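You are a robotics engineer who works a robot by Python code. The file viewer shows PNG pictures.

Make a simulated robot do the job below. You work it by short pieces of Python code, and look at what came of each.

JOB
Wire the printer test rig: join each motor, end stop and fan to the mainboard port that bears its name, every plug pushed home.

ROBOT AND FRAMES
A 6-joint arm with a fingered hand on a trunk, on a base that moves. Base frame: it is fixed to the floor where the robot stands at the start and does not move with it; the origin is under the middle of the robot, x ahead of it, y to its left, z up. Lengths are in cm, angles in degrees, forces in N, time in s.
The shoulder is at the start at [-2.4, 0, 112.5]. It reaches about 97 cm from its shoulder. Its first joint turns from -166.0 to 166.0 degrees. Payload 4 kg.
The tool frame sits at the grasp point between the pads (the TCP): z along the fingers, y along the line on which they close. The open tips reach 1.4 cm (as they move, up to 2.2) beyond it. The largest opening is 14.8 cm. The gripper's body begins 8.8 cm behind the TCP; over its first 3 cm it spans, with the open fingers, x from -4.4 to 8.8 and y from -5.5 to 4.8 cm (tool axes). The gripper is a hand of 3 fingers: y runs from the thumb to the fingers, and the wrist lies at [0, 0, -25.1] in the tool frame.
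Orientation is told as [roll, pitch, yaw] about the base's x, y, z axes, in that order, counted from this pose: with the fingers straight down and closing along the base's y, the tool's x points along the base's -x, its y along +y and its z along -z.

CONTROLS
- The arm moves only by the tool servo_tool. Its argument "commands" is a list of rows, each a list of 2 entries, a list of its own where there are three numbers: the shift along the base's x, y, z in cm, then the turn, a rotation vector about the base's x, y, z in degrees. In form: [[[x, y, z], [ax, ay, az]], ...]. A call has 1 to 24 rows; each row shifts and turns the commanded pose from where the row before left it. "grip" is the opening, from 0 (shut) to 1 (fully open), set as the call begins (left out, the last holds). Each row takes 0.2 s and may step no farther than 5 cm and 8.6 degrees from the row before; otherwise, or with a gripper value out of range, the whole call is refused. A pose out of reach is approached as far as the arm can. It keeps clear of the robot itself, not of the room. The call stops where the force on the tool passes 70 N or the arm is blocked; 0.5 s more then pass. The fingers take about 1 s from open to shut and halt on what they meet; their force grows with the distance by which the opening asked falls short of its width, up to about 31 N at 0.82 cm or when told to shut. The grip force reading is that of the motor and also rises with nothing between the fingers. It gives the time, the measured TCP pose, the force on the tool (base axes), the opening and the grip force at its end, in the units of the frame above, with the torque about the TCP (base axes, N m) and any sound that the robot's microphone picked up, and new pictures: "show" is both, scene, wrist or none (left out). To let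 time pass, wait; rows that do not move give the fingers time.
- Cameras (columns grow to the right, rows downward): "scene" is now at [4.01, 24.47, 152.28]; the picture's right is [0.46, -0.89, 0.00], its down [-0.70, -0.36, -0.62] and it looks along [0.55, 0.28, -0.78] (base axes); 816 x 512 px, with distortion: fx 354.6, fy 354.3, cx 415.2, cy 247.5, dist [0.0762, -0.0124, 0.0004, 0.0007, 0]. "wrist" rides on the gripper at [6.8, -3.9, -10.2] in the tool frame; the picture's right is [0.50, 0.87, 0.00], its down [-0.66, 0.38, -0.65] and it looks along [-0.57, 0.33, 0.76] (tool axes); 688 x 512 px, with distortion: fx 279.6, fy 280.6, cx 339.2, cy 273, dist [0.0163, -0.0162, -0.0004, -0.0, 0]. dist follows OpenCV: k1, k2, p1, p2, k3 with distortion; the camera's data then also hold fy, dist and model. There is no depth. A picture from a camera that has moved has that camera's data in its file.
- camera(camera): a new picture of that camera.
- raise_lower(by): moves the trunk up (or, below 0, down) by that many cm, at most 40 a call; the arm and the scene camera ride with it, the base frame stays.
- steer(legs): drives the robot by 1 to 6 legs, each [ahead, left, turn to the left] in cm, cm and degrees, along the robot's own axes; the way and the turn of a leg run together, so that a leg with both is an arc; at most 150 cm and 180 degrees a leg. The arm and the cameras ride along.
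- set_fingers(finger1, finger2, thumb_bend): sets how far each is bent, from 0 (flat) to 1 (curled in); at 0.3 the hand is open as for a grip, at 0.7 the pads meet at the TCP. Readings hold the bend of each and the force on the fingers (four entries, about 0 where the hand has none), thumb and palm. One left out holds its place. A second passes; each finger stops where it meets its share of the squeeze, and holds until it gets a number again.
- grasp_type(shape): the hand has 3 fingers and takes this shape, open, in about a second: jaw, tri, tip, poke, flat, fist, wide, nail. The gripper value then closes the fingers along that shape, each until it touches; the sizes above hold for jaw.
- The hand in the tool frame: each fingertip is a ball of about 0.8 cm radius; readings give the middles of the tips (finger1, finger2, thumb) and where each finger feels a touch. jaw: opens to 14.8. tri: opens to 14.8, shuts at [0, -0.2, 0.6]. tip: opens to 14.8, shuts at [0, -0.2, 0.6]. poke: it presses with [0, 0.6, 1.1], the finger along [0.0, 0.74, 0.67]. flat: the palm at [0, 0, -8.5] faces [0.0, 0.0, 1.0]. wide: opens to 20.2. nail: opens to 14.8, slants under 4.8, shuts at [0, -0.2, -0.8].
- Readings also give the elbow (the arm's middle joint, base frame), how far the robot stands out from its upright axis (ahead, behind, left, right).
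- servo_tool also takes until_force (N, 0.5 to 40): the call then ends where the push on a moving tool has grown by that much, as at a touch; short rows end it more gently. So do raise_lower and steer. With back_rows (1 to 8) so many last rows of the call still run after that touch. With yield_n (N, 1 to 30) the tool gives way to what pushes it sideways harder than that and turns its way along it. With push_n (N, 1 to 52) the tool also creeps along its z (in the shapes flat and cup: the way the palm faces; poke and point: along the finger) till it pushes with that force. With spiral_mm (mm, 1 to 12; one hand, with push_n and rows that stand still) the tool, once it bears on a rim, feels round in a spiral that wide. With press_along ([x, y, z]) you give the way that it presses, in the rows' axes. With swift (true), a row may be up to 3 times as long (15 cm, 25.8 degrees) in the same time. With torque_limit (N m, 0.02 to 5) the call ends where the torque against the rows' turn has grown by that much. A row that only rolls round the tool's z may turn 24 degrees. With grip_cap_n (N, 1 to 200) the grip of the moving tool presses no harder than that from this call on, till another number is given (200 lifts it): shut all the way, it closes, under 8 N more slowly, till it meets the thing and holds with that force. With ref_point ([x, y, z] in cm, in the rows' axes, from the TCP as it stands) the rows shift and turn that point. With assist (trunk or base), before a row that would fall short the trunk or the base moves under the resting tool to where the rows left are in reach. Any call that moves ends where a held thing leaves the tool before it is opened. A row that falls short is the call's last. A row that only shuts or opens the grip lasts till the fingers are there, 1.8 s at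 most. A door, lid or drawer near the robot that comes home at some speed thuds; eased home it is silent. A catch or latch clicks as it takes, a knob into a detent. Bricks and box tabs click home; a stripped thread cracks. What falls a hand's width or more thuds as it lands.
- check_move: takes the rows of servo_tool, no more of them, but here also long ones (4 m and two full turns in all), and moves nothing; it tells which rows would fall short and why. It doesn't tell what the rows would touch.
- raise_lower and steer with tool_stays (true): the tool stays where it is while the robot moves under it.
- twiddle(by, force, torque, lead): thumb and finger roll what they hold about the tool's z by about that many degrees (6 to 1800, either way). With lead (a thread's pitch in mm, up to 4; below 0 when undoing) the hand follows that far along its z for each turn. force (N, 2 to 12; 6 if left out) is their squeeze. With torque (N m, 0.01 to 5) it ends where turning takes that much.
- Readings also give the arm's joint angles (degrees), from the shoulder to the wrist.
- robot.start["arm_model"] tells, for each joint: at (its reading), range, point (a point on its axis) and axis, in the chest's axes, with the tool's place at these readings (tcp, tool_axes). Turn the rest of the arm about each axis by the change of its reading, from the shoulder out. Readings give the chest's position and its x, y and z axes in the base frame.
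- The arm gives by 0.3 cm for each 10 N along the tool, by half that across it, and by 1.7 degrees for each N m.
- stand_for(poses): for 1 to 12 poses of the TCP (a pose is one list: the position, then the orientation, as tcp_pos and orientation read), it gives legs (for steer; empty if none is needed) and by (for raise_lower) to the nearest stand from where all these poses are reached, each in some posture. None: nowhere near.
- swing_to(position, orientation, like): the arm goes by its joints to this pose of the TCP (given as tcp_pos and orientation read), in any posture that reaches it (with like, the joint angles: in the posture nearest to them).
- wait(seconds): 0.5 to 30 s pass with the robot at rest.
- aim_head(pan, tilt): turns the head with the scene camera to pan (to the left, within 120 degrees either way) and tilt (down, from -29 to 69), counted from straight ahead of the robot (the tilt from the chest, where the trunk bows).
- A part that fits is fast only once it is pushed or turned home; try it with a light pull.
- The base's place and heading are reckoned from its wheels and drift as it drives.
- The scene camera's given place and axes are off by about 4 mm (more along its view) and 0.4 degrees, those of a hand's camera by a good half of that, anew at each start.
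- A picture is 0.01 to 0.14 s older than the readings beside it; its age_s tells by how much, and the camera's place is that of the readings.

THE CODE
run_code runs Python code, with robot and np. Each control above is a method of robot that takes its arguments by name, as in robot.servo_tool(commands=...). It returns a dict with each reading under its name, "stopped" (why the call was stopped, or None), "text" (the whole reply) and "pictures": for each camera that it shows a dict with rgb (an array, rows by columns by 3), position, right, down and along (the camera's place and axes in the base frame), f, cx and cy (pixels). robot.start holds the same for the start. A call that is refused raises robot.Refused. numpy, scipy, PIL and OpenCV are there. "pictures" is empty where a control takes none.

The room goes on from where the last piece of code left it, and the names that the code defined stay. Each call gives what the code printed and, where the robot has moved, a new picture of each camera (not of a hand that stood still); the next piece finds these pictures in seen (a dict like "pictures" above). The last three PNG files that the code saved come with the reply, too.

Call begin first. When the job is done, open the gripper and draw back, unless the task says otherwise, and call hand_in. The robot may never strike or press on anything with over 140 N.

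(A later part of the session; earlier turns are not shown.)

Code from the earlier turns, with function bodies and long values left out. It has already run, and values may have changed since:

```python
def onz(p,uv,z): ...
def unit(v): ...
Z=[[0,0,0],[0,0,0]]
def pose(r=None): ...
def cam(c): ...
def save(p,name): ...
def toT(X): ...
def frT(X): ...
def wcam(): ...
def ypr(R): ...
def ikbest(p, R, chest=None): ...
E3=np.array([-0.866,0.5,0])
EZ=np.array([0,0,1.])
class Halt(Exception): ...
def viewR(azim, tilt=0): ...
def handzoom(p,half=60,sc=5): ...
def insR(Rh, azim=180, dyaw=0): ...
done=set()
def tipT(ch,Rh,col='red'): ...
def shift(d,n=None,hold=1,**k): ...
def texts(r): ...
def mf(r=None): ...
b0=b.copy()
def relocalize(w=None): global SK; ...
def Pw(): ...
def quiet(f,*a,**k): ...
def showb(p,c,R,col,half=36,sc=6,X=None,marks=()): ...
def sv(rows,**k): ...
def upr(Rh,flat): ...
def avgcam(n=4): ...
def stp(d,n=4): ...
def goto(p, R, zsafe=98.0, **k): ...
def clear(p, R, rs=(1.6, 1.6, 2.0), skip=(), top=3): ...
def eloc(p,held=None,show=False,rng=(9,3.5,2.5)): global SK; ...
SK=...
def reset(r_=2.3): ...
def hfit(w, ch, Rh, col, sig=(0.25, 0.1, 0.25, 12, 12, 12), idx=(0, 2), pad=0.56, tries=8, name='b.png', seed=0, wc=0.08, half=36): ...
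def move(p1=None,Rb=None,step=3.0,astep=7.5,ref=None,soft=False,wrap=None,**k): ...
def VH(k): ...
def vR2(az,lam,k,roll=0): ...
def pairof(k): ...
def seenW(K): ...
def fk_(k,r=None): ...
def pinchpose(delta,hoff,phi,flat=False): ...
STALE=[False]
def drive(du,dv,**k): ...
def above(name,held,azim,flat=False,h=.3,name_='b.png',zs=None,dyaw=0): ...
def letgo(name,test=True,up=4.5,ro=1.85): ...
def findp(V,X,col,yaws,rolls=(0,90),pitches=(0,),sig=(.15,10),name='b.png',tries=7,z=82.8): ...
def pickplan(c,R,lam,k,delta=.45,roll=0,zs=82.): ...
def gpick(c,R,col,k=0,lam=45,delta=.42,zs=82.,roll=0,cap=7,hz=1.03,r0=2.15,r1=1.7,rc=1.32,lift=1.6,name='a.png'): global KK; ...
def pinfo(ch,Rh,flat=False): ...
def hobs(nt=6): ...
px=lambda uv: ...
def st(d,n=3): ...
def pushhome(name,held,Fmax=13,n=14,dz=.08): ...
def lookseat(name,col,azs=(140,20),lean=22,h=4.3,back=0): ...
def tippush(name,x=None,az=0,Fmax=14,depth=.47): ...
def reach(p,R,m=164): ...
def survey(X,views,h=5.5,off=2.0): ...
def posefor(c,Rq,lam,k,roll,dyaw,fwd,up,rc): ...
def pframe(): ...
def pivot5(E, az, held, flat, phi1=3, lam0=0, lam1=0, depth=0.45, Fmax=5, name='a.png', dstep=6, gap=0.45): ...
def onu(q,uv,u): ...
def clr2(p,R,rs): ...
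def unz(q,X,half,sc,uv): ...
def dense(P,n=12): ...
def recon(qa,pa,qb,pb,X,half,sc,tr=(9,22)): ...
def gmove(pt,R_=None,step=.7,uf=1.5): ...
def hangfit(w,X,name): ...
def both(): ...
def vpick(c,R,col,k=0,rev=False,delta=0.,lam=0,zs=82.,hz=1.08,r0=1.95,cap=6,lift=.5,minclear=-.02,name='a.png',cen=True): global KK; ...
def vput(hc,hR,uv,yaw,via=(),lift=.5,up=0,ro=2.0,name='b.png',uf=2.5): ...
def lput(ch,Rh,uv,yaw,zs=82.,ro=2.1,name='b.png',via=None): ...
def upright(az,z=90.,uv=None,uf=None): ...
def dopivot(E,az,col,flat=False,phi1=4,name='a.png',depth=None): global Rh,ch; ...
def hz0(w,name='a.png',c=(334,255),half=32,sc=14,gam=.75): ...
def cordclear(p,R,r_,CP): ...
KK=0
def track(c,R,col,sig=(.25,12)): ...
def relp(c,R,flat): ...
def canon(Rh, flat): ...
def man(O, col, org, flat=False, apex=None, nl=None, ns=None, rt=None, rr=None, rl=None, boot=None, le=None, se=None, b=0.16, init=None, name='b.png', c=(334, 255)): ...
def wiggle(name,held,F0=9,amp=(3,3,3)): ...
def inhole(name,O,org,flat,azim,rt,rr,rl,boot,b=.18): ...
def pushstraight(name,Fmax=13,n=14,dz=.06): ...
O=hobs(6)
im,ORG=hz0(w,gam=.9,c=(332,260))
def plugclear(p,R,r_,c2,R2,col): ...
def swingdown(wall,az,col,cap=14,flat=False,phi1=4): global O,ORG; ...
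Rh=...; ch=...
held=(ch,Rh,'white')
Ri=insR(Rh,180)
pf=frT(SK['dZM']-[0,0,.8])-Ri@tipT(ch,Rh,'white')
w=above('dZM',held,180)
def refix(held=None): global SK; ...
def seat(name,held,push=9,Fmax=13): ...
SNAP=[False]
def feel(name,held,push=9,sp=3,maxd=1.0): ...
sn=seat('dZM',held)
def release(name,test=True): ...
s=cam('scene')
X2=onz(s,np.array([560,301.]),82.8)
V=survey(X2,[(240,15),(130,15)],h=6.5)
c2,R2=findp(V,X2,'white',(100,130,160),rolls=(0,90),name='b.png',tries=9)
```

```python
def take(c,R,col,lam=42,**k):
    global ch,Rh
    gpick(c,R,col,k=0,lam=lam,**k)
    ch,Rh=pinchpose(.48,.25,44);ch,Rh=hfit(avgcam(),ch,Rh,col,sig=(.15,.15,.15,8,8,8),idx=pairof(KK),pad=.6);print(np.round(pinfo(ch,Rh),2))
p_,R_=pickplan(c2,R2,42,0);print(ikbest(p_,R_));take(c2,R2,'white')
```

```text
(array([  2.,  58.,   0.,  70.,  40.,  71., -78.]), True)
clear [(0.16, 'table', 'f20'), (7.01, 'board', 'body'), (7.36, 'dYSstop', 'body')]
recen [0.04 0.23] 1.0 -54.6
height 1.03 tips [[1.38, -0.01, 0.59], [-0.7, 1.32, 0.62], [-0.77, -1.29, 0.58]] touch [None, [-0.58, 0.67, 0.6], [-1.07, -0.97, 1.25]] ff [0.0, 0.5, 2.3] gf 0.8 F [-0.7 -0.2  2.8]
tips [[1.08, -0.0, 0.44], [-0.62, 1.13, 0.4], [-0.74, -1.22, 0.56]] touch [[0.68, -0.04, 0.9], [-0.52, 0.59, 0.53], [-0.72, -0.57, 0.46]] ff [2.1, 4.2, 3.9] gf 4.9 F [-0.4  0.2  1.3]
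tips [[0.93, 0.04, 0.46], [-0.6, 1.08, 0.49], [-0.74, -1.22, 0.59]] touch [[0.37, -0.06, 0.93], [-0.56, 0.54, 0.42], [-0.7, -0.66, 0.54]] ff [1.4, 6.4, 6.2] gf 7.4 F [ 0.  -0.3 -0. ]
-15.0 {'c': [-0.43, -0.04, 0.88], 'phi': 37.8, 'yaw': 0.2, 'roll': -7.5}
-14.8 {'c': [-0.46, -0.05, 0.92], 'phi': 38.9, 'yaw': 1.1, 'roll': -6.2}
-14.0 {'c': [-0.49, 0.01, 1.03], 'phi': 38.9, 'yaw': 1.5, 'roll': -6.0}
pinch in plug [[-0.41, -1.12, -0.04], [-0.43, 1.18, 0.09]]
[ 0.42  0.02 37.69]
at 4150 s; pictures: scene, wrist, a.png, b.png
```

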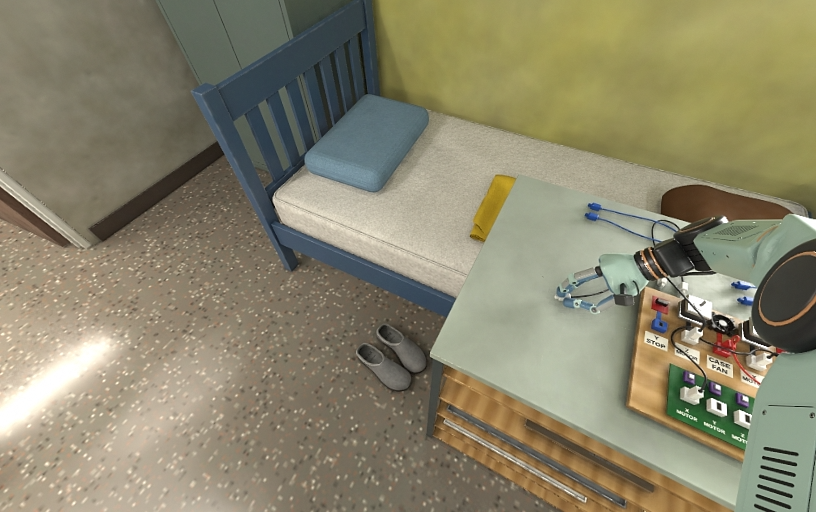

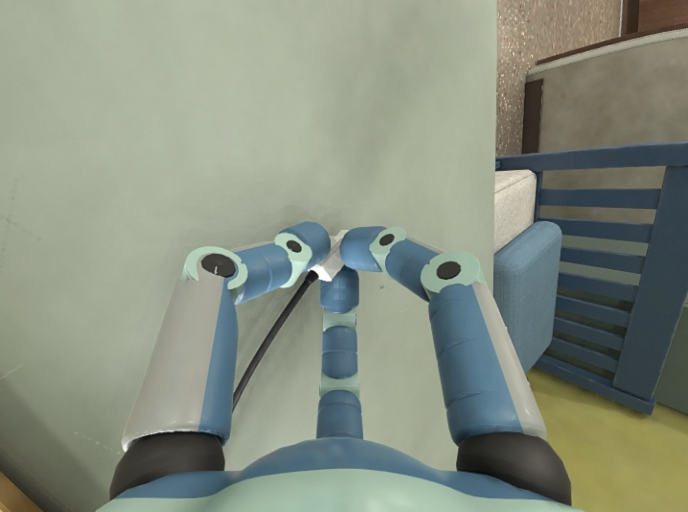

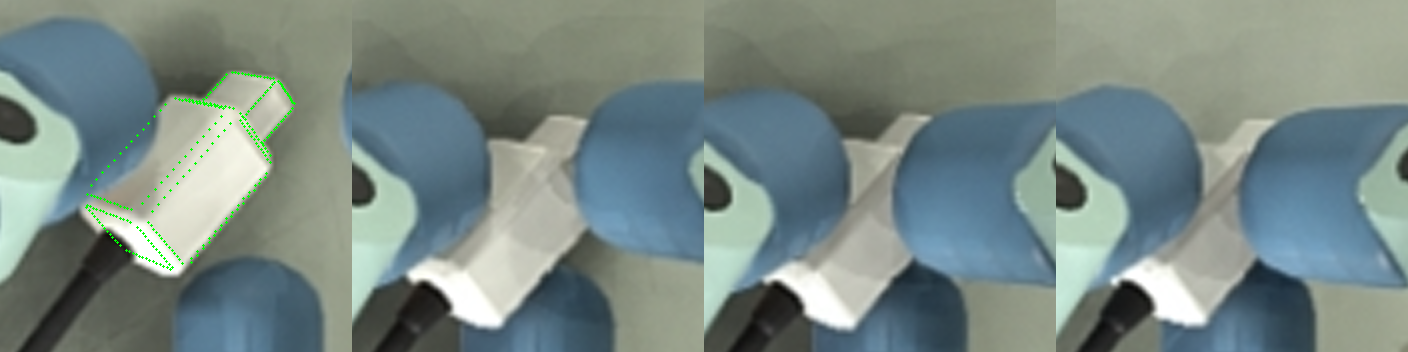

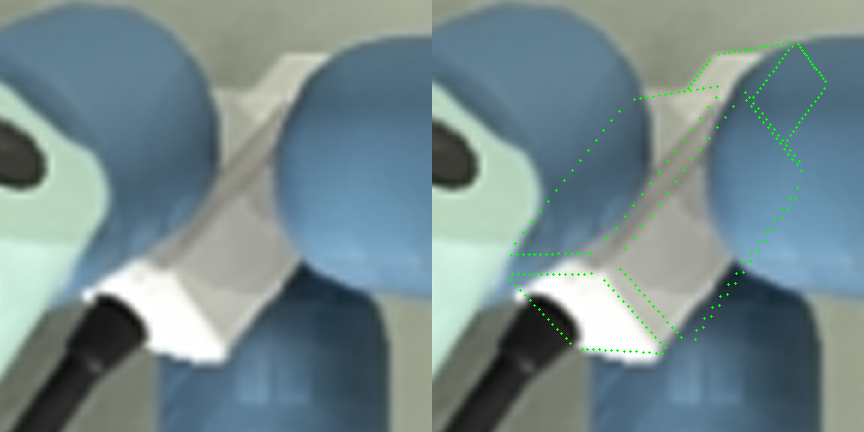

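```python
ch,Rh=pinchpose(.48,.18,41)
upright(280,90,(58,54),uf=2.);upright(230,92.5,(50,42),uf=2.);drive(-6,-12,tool_stays=True);upright(180,91,(49.3,28.5),uf=2.);fk_(0)
swingdown('pZM',180,'white')
```

```text
base [ 3.93 33.37] 24.3 None
tips [[0.96, -0.07, 0.37], [-0.4, 1.2, 0.54], [-0.69, -1.25, 0.55]] touch [[0.56, 0.25, 1.15], [-0.56, 0.49, 0.52], [-0.72, -0.65, 0.56]] ff [2.3, 4.6, 4.6] gf 5.1 F [-0.2 -0.5 -0.7]
delta,hoff,phi 0.39 0.27 41
wall at 1.56 nominal 1.7 height 1.18 1.23
[(1.1, 0.3, 5.6, 0.8), (1.6, -0.3, 6.8, 0.8), (1.9, -0.2, 7.3, 0.2), (1.7, -0.2, 7.3, 0.5), (2.1, 0.4, 7.4, 0.4), (1.8, -0.1, 7.3, 0.5)]
tips [[0.53, 0.02, 0.32], [-0.43, 1.2, 0.4], [-0.63, -1.1, 0.47]] touch [[-0.08, 0.18, 0.45], [-0.56, 0.61, 0.52], [-0.54, -0.59, 0.55]] ff [0.6, 7.2, 7.4] gf 7.3 F [-0.3  0.  -0.3]
-8.5 {'c': [-0.8, 0.08, 0.89], 'phi': 12.4, 'yaw': -1.9, 'roll': -6.9}
-8.4 {'c': [-0.76, 0.02, 0.81], 'phi': 12.1, 'yaw': -1.8, 'roll': -7.0}
-7.2 {'c': [-0.76, 0.05, 0.89], 'phi': 9.9, 'yaw': -1.7, 'roll': -6.0}
pinch in plug [[-0.44, -1.15, 0.34], [-0.33, 1.15, 0.41]]
tips [[0.51, 0.09, 0.19], [-0.51, 1.12, 0.43], [-0.63, -1.1, 0.47]] touch [[-0.11, 0.11, 0.39], [-0.46, 0.64, 0.51], [-0.61, -0.64, 0.52]] ff [2.3, 11.2, 11.1] gf 9.9 F [-0.   0.1 -0.1]
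[[-0.13, 0.19, 0.43], [-0.5, 0.61, 0.48], [-0.55, -0.57, 0.5]] [[0.5, 0.06, 0.22], [-0.51, 1.12, 0.43], [-0.63, -1.1, 0.48]] [ 2.4 12.2 11.7]
at 4196 s; pictures: scene, wrist, c.png, b.png, a.png
```

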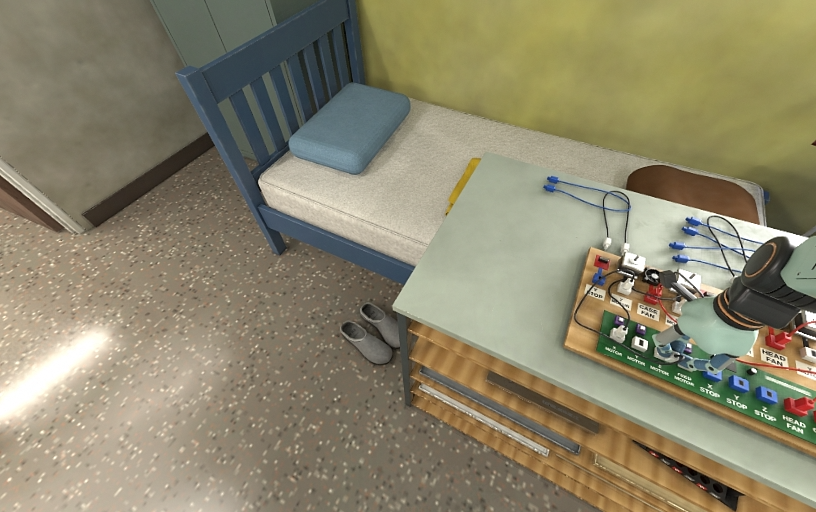

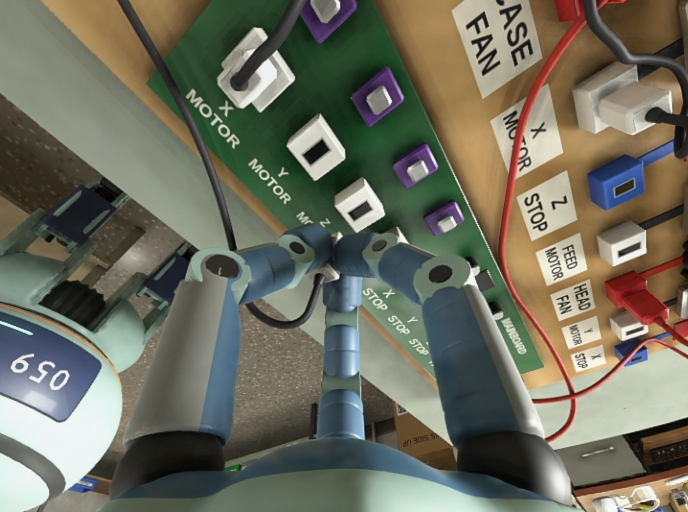

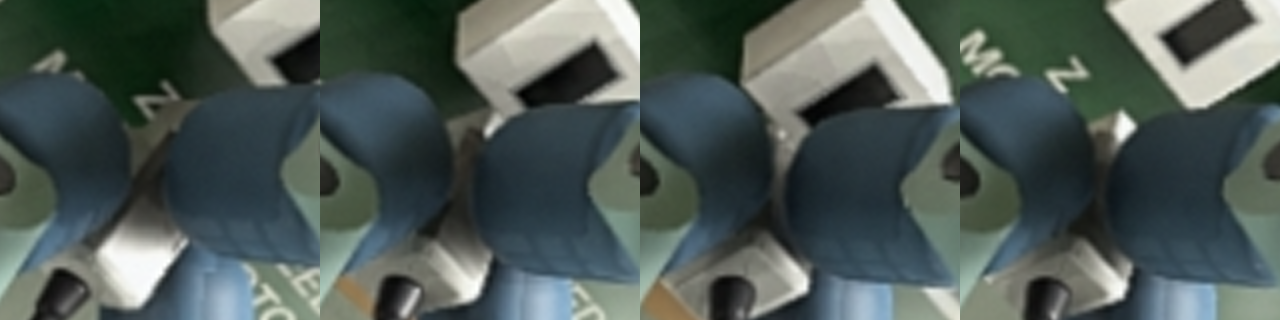

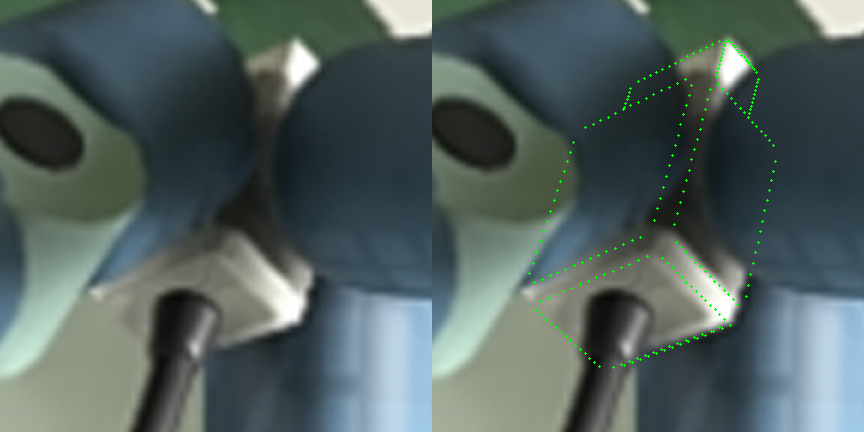

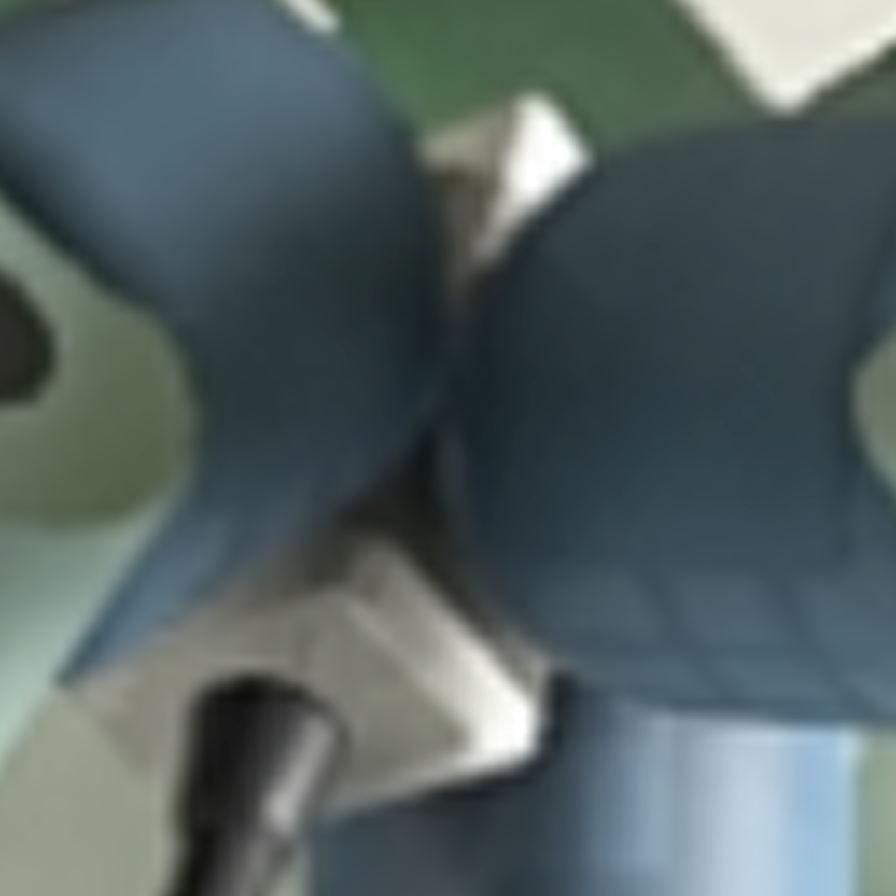

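```python
def finish(name,col,azim,flat=False,go=True,**pts):
    global ch,Rh,held
    ch,Rh=man(O,col,ORG,flat,c=(333,257),name='c.png',**pts);held=(ch,Rh,col);Ri=insR(upr(Rh,flat),azim);pf=frT(SK[name]-[0,0,.8])-Ri@tipT(ch,Rh,col)
    cl=clear(pf,Ri,(.55,1.2,1.3),skip=(name,),top=3);print(cl,clear(pf,Ri,(1.8,1.8,1.8),skip=(name,),top=3))
    if cl[0][0]<.1: raise Halt('too close')
    w=above(name,held,azim,flat)
    if go: return seat(name,held)
sn=finish('pZM','white',0,apex=(535,92),nl=(425,143),ns=(592,155),rt=(335,592),rr=(480,745),boot=(268,735),le=(335,818));print(sn)
```

```text
2.3 {'c': [-0.83, 0.08, 0.92], 'phi': 14.8, 'yaw': -0.5, 'roll': -8.6} tip [-0.35  0.07  2.71] T [[-0.3, -0.23, 0.78], [-0.34, -0.58, 0.35], [-0.33, 0.59, 0.47]] sd [0.03 0.02 0.05 0.69 0.78 2.1 ] [-0.3, -0.2, -0.6, 0.6, 0.6, 0.7, 0.5, -0.4, 0.3, -0.2, -1.1, -0.4, -0.1, -0.6, -0.2, -0.1, -0.1, 0.0, 0.4, -0.5]
[(1.25, 'pYM', 'th0'), (1.39, 'pFM', 'f20'), (1.41, 'pcb', 'f10')] [(0.94, 'pYM', 'th0'), (1.08, 'pFM', 'f20'), (1.09, 'pcb', 'f10')]
tip-hole [-0.12  0.01  0.33] tilt [0.1 0.2] twist -0.2 F [ 0.2  0.3 -0.1]
touch [-0.03 -0.02 -0.06] [ 0.2 -0.5  1.5]
[]
after [ 0.22  0.02 -0.64] [1.7 0.  9.4]
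tips [[0.35, -0.03, 0.21], [-0.16, 1.18, 0.41], [-0.6, -1.08, 0.65]] touch [[-0.12, -0.01, 0.19], [-0.23, 0.69, 0.48], [-0.46, -0.51, 0.55]] ff [9.5, 12.9, 14.5] gf 13.9 F [1.7 0.  9.4]
recentred [2.9 0.5 5.1]
[[2.0, 0.9, 4.7], [2.8, -0.7, 7.3], [3.5, 1.0, 7.3], [2.6, 1.2, 8.8], [3.9, 0.4, 9.5], [3.1, -0.2, 11.5], [3.7, 0.2, 12.0], [4.0, -0.5, 11.7], [3.1, -1.0, 13.9]] snap False
tips [[0.33, -0.07, 0.09], [-0.14, 1.16, 0.37], [-0.6, -1.08, 0.65]] touch [[-0.28, -0.0, 0.15], [-0.28, 0.63, 0.46], [-0.49, -0.47, 0.52]] ff [10.2, 14.3, 15.3] gf 14.1 F [ 3.1 -1.  13.9]
False
at 4234 s; pictures: scene, wrist, c.png, b.png, a.png
```

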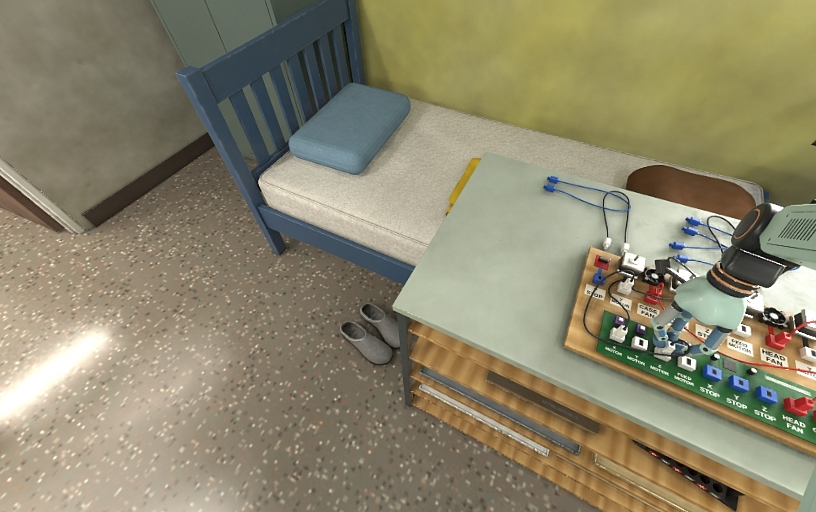

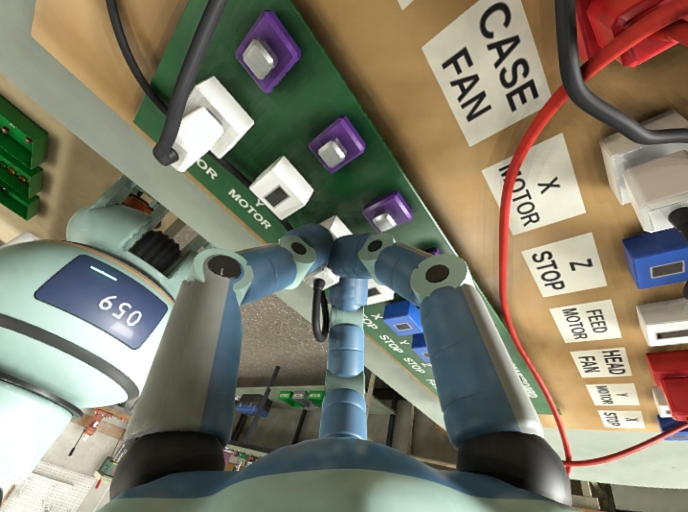

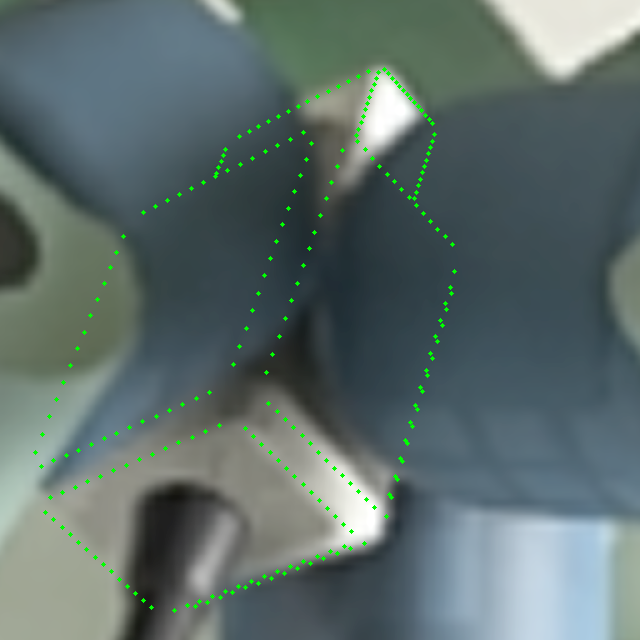

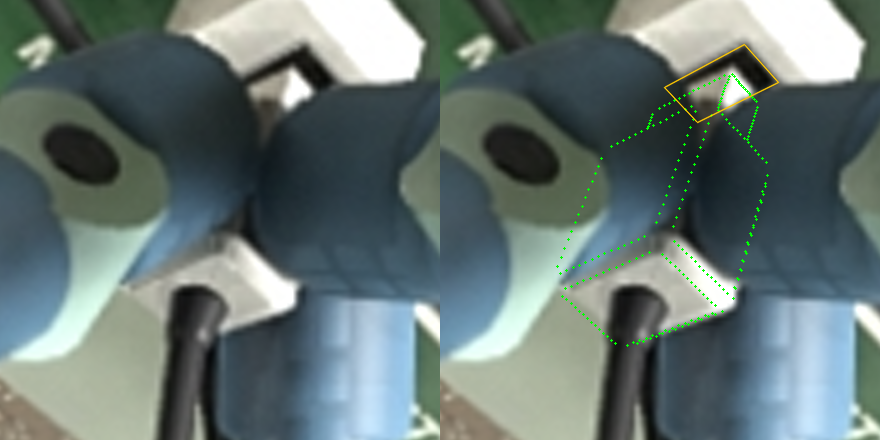

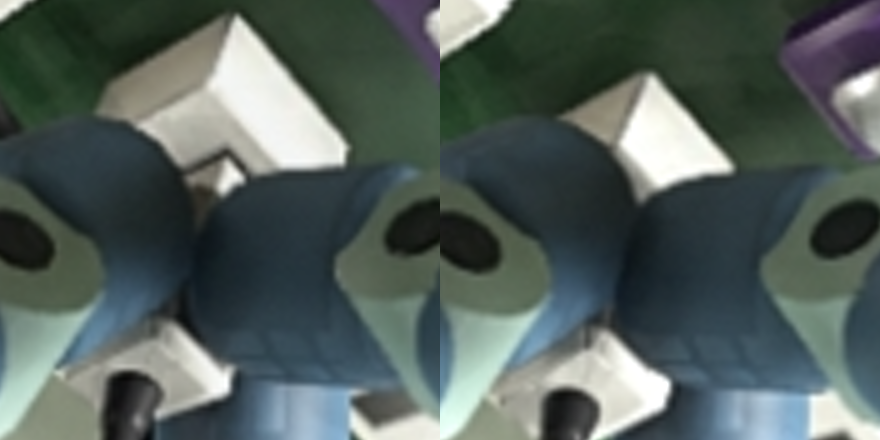

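```python
F=stp([0,0,.25],3);print(F.round(1));O=hobs(8);w=O['w'];im,ORG=hz0(w,gam=.85,c=(330,262));print((O['TT']@VH(0)).round(2),O['FF'],(toT(seenW(tipT(ch,Rh,'white')))-SK['pZM']).round(2))
```

```text
[3.8 0.8 9.5]
[[-0.25  0.01  0.19]
 [-0.25  0.6   0.5 ]
 [-0.53 -0.51  0.52]] [10.2  12.7  15.72] [ 0.09 -0.01 -0.81]
at 4238 s; pictures: scene, wrist, a.png
```

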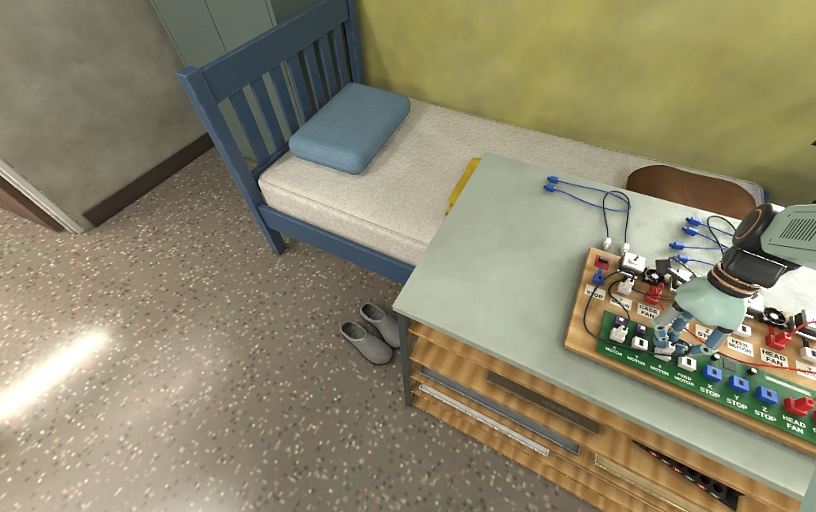

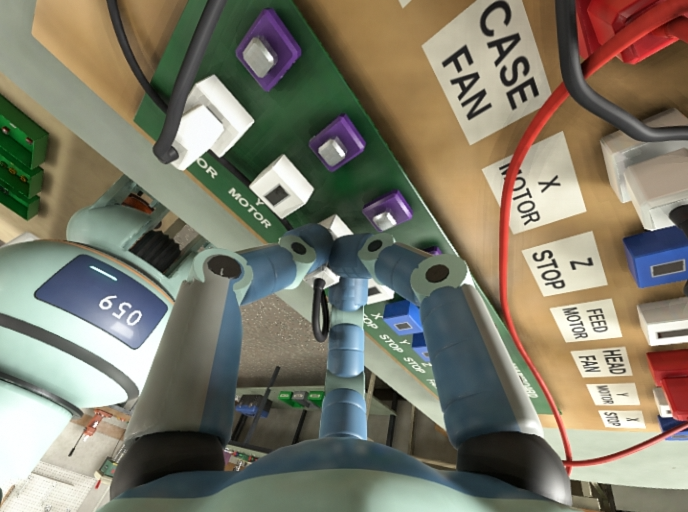

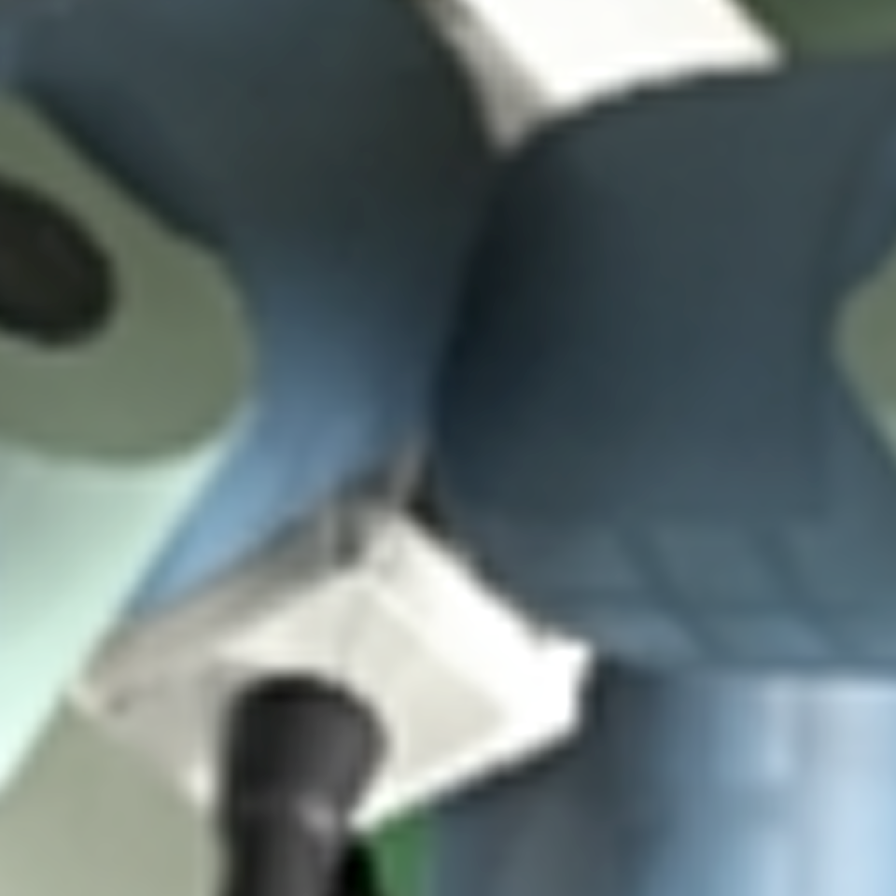

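```python
c_,R_=inhole('pZM',O,ORG,False,0,(362,572),(515,722),(125,712),(303,735));save(showb(w,c_,R_,'white',40,8),'a.png')
```

```text
cost 2.9 depth 0.46 lean of rear (u,v) [ 8.9 -0.3] twist 1.8 sd [0.08 0.15 0.16 0.19 0.04 0.04] T [[-0.39, -0.0, 0.81], [-0.08, -0.57, 0.64], [-0.12, 0.58, 0.58]]
at 4238 s; pictures: a.png
```

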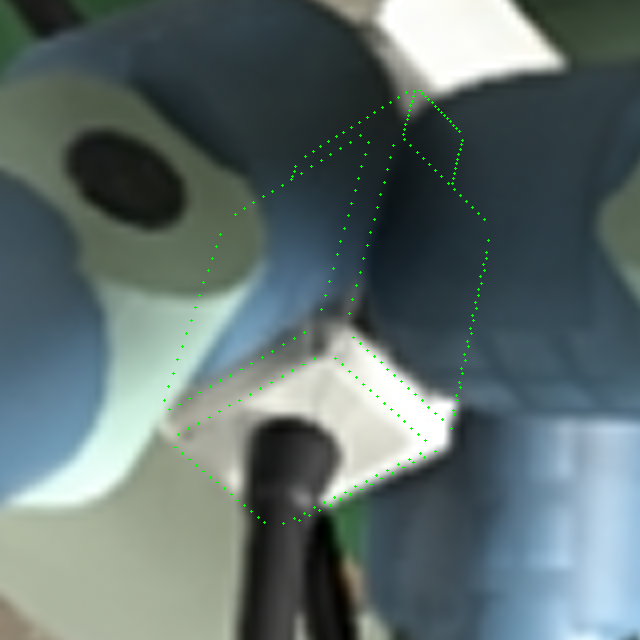

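```python
F=stp([0,0,.15],3);print(F.round(1));F=stp([-.16,0,.03],3);print(F.round(1));F=stp([-.16,0,0],3);print(F.round(1));sn=pushstraight('pZM',13)
O=hobs(6);w=O['w'];im,ORG=hz0(w,gam=.85,c=(330,262))
```

```text
[3.9 1.1 5.4]
[5.5 0.9 5.1]
[8.  0.  5.4]
[[6.6, -0.3, 7.3], [6.7, -0.6, 8.9], [6.9, -1.5, 8.5], [6.1, -0.4, 8.1], [6.1, 0.8, 7.6]] snap True
tips [[0.32, -0.11, 0.16], [-0.1, 1.11, 0.38], [-0.6, -1.08, 0.65]] touch [[-0.15, 0.2, 0.59], [-0.11, 0.59, 0.5], [-0.51, -0.52, 0.49]] ff [11.9, 12.1, 14.5] gf 14.0 F [6.1 0.8 7.6]
at 4246 s; pictures: scene, wrist, a.png
```

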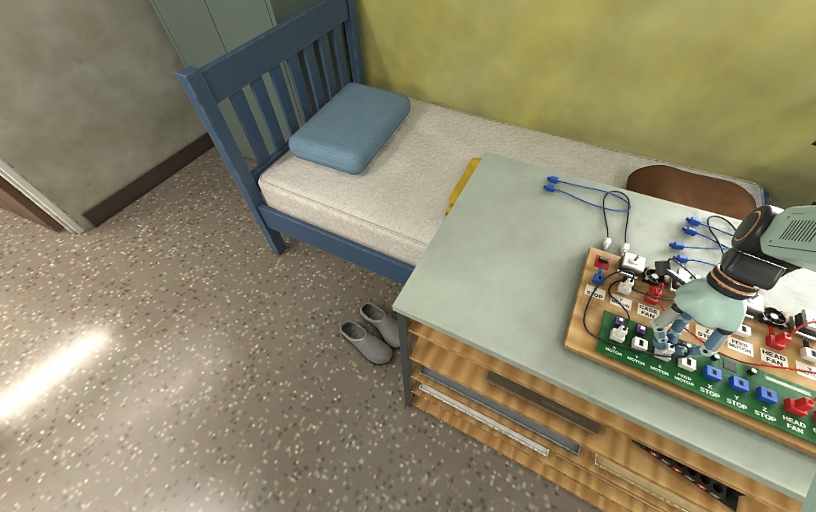

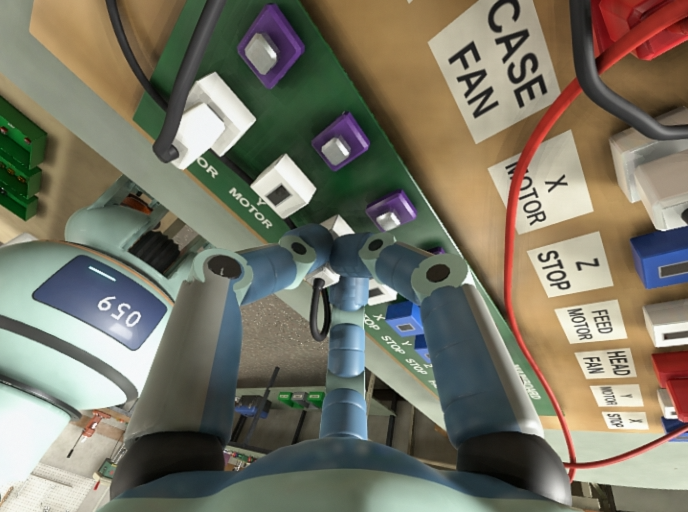

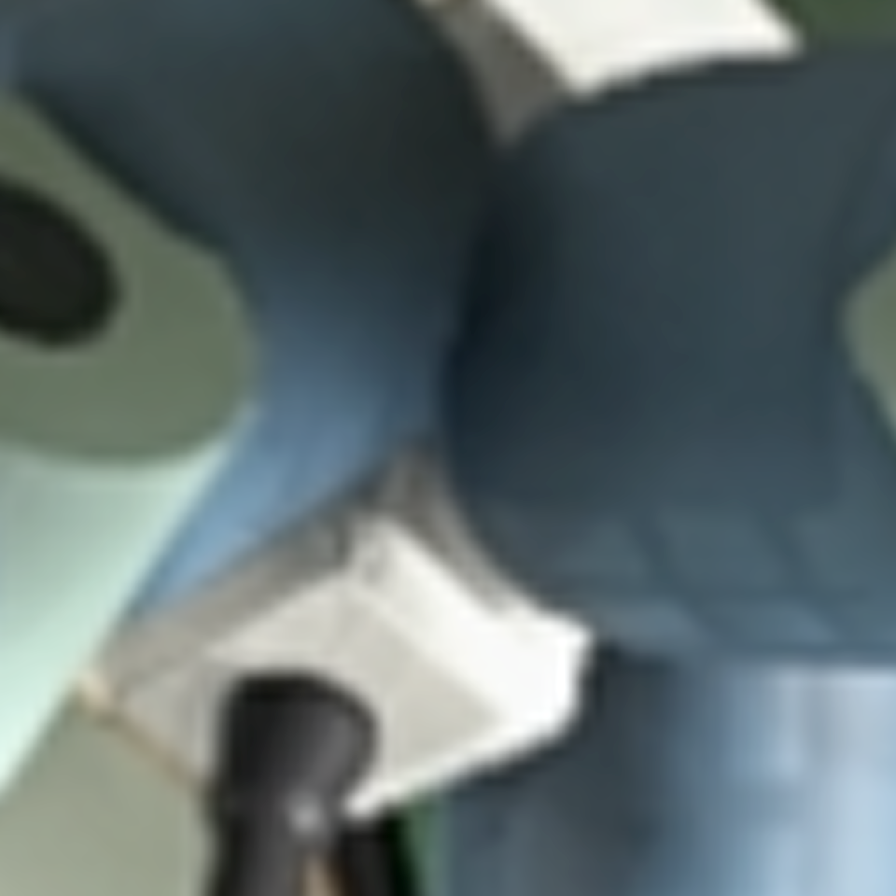

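```python
stp([.15,0,.1],2);print(release('pZM'),sorted(done))
def seat(name,held,push=9,Fmax=13):
    ch,Rh,col=held;K=tipT(ch,Rh,col);e=feel(name,held,push=push);sn=SNAP[0];e3=toT(pose()[1]@VH(KK)[:,0]);e3[2]=0;e3=unit(e3)
    for back in (.15,.3):
        if sn or e[2]>-.3: break
        for i in range(3):
            F=mf()
            if F[2]>3.5: stp([0,0,min(.2,(F[2]-2)/30)],2)
        e=toT(seenW(K))-SK[name];d=-e*[1,1,0]*.8-e3*back;stp(d/2,2);F=stp(d/2,3);print('recentred',e.round(2),d.round(2),F.round(1));sn=pushstraight(name,Fmax)
    return sn
shift([0,0,4]);drive(5.5,0);move(frT([76,38,96]),viewR(180,20),step=3);w1=avgcam(2);move(frT([78,14,96]),viewR(180,25),step=3);w2=avgcam(2)
save(np.hstack([w1['rgb'],w2['rgb']]),'a.png')
```

```text
push [ 0.5 -0.1  5.1] []
pull [ 0.2 -1.6 -2. ] []
tips [[1.67, 0.04, 0.65], [-0.92, 1.52, 0.59], [-0.88, -1.58, 0.52]] touch [[2.34, -0.0, 1.04], None, None] ff [0.8, 0.0, 0.0] gf 0.0 F [-0.  -0.3  0.6]
up None [0.0, 0.0, 0.0, 0.1, 0.0, 0.0]
True ['dCF', 'dHF', 'dXM', 'dZM', 'pCF', 'pHF', 'pXM', 'pZM']
base [ 9.19 33.6 ] 24.0 None
at 4267 s; pictures: scene, wrist, a.png
```

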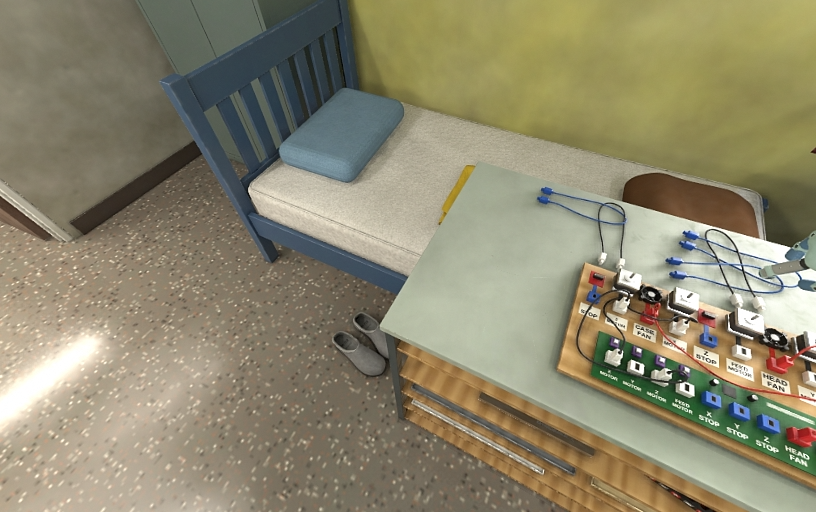

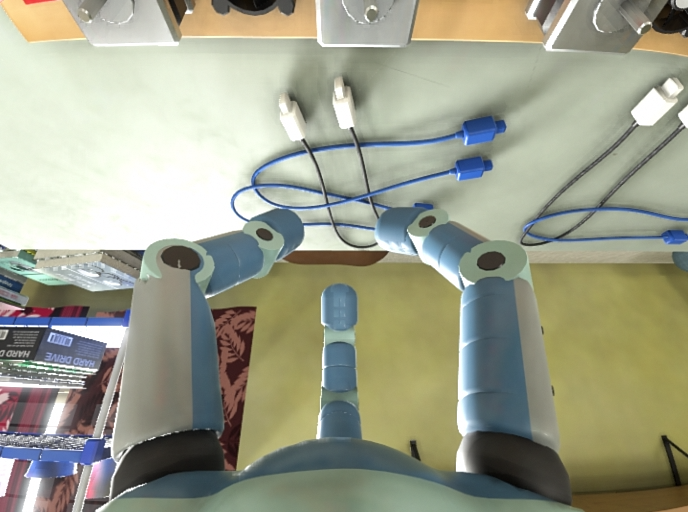

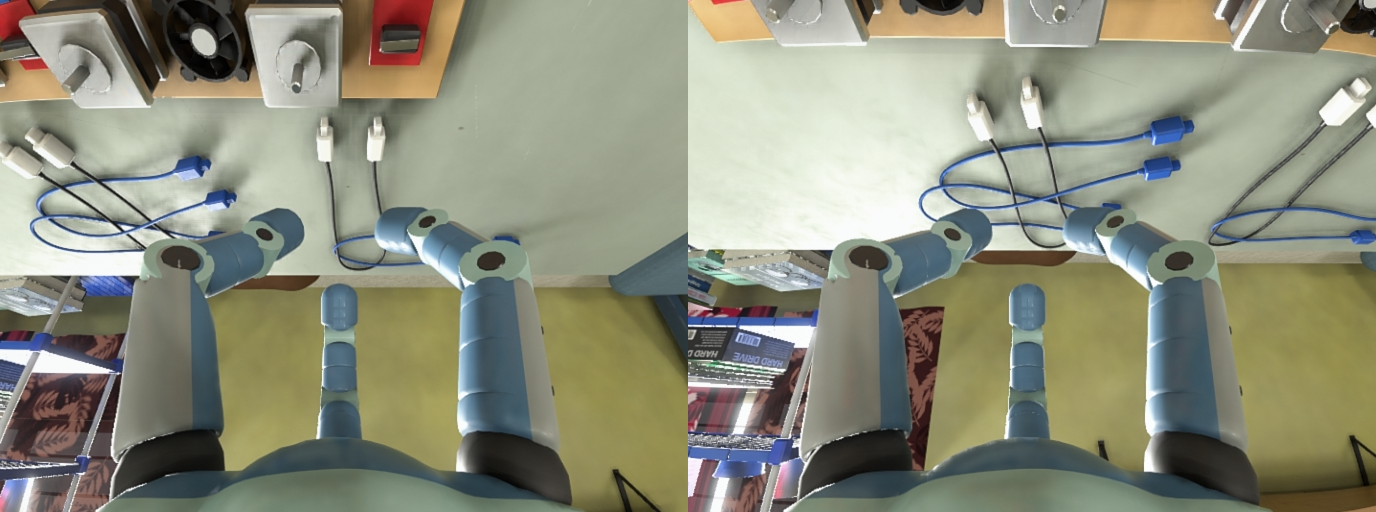

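```python
move(frT([76,38,94]),viewR(180,18),step=3);drive(.5,6);X1=frT([79,40,82.8]);X2=frT([79,36.2,82.8])
def farviews(X,views=((140,28),(225,28)),h=6.5,off=0.):
    V=[]
    for az,ln in views:
        Rv=viewR(az,ln);p_=X+[0,0,h]+Rv@E3*off
        if not reach(p_,Rv): print('skip view',az);continue
        cl=clear(p_,Rv,(2.8,)*3,top=1)
        if cl[0][0]<.8: print('skip view',az,cl);continue
        goto(p_,Rv);V.append(avgcam(3))
    return V
V=farviews((X1+X2)/2+frT([1,0,0]),h=7.5)
c1,R1=findp(V,X1,'white',(180,),rolls=(0,),name='a.png');c2,R2=findp(V,X2,'white',(180,),rolls=(0,),name='b.png')
for lam in (8,12,16):
    Rg=vR2(ypr(R1)[0],lam,0);Kp=-VH(0)[:,0]*.97+EZ*.57;P=c1+R1[:,0]*.7;P[2]=83.08;print(lam,ikbest(P-Rg@Kp,Rg),clear(P-Rg@Kp,Rg,(1.95,)*3),plugclear(P-Rg@Kp,Rg,1.95,c2,R2,'white'))
```

```text
base [ 9.93 39.53] 24.4 None
efit [(-141, [78.87, 40.97, 82.75], [-180.0, 1.0, 0.0]), (-141, [78.88, 40.96, 82.76], [-180.0, 2.0, 1.0]), (-140, [78.87, 40.96, 82.75], [-180.0, 1.0, 1.0])]
efit [(-126, [78.88, 36.95, 82.77], [-180.0, 1.0, -0.0]), (-126, [78.88, 36.95, 82.77], [-180.0, 1.0, -0.0]), (-125, [78.88, 36.95, 82.77], [-180.0, 1.0, 0.0])]
8 (array([-1., 62.,  0., 50., -0., 53., 61.]), True) [(0.1, 'table', 'f20'), (1.03, 'board', 'th3'), (1.5, 'dZMmotor', 'f27')] (0.07, 14)
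12 (array([-1., 58.,  0., 58., -1., 45., 61.]), True) [(0.1, 'table', 'f20'), (0.92, 'board', 'th3'), (1.2, 'dZMmotor', 'f27')] (0.08, 14)
16 (array([-1., 55.,  0., 64., -1., 37., 61.]), True) [(0.1, 'table', 'f20'), (0.82, 'board', 'th3'), (0.91, 'dZMmotor', 'f27')] (0.08, 14)
at 4275 s; pictures: scene, wrist, a.png, b.png
```

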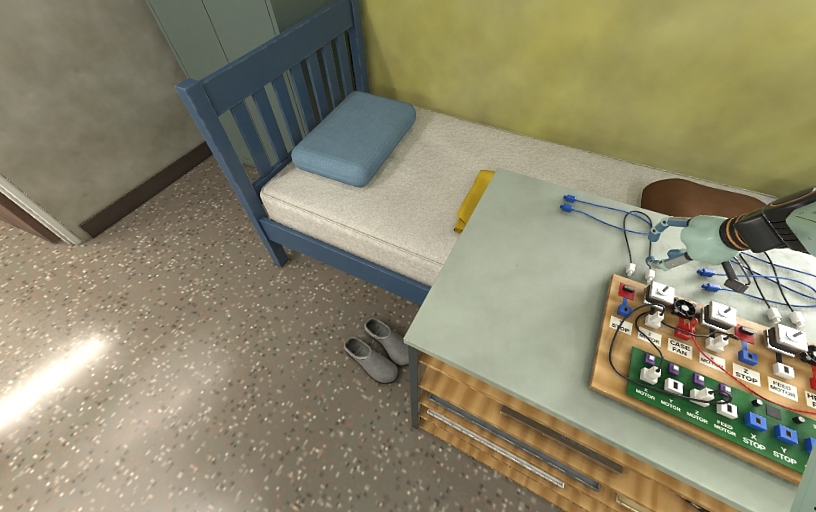

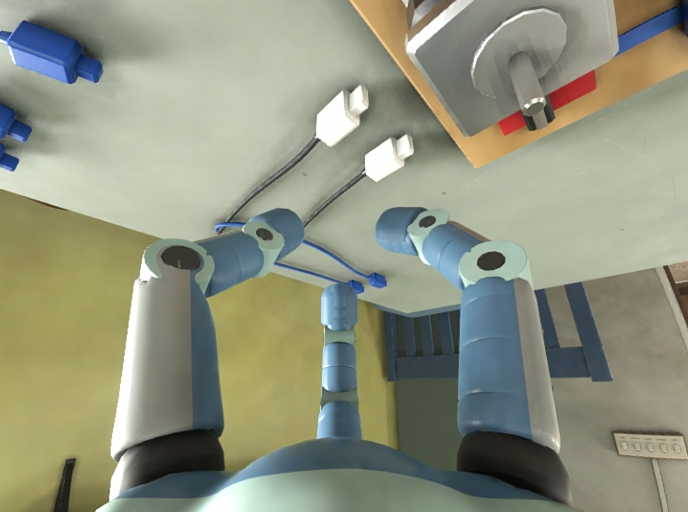

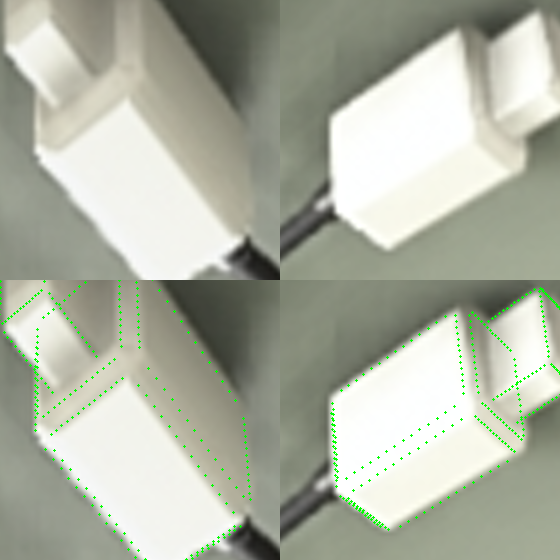

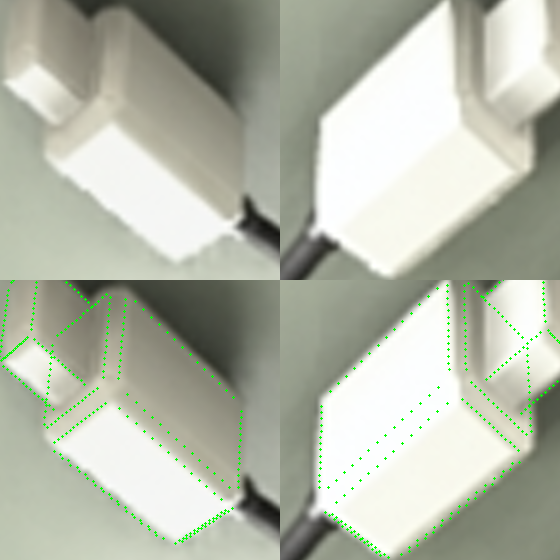

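```python
hc,hR=vpick(c1,R1,'white',k=0,rev=True,delta=-.4,lam=4,hz=1.1,r0=1.9,lift=.6)
```

```text
clear [(0.06, 'table', 'f20'), (1.13, 'board', 'th3'), (1.81, 'dZMmotor', 'f27')]
recen [ 0.12 -0.18] -1.1 -43.7
at [-0.09  0.07 -0.05] [0.3 0.2 1.6]
tips [[1.39, 0.02, 0.46], [-0.57, 1.15, 0.5], [-0.65, -1.16, 0.61]] touch [[0.75, 0.1, 0.16], [-0.46, 0.56, 0.46], [-0.73, -0.56, 0.61]] ff [2.5, 5.0, 4.8] gf 5.5 F [0.3 0.1 1.3]
tips [[1.3, -0.02, 0.55], [-0.57, 1.15, 0.5], [-0.65, -1.16, 0.61]] touch [[0.75, 0.02, 0.36], [-0.59, 0.6, 0.52], [-0.63, -0.62, 0.59]] ff [2.0, 4.3, 4.4] gf 4.9 F [-0.1 -0.   0.4]
at 4290 s; pictures: scene, wrist, a.png
```

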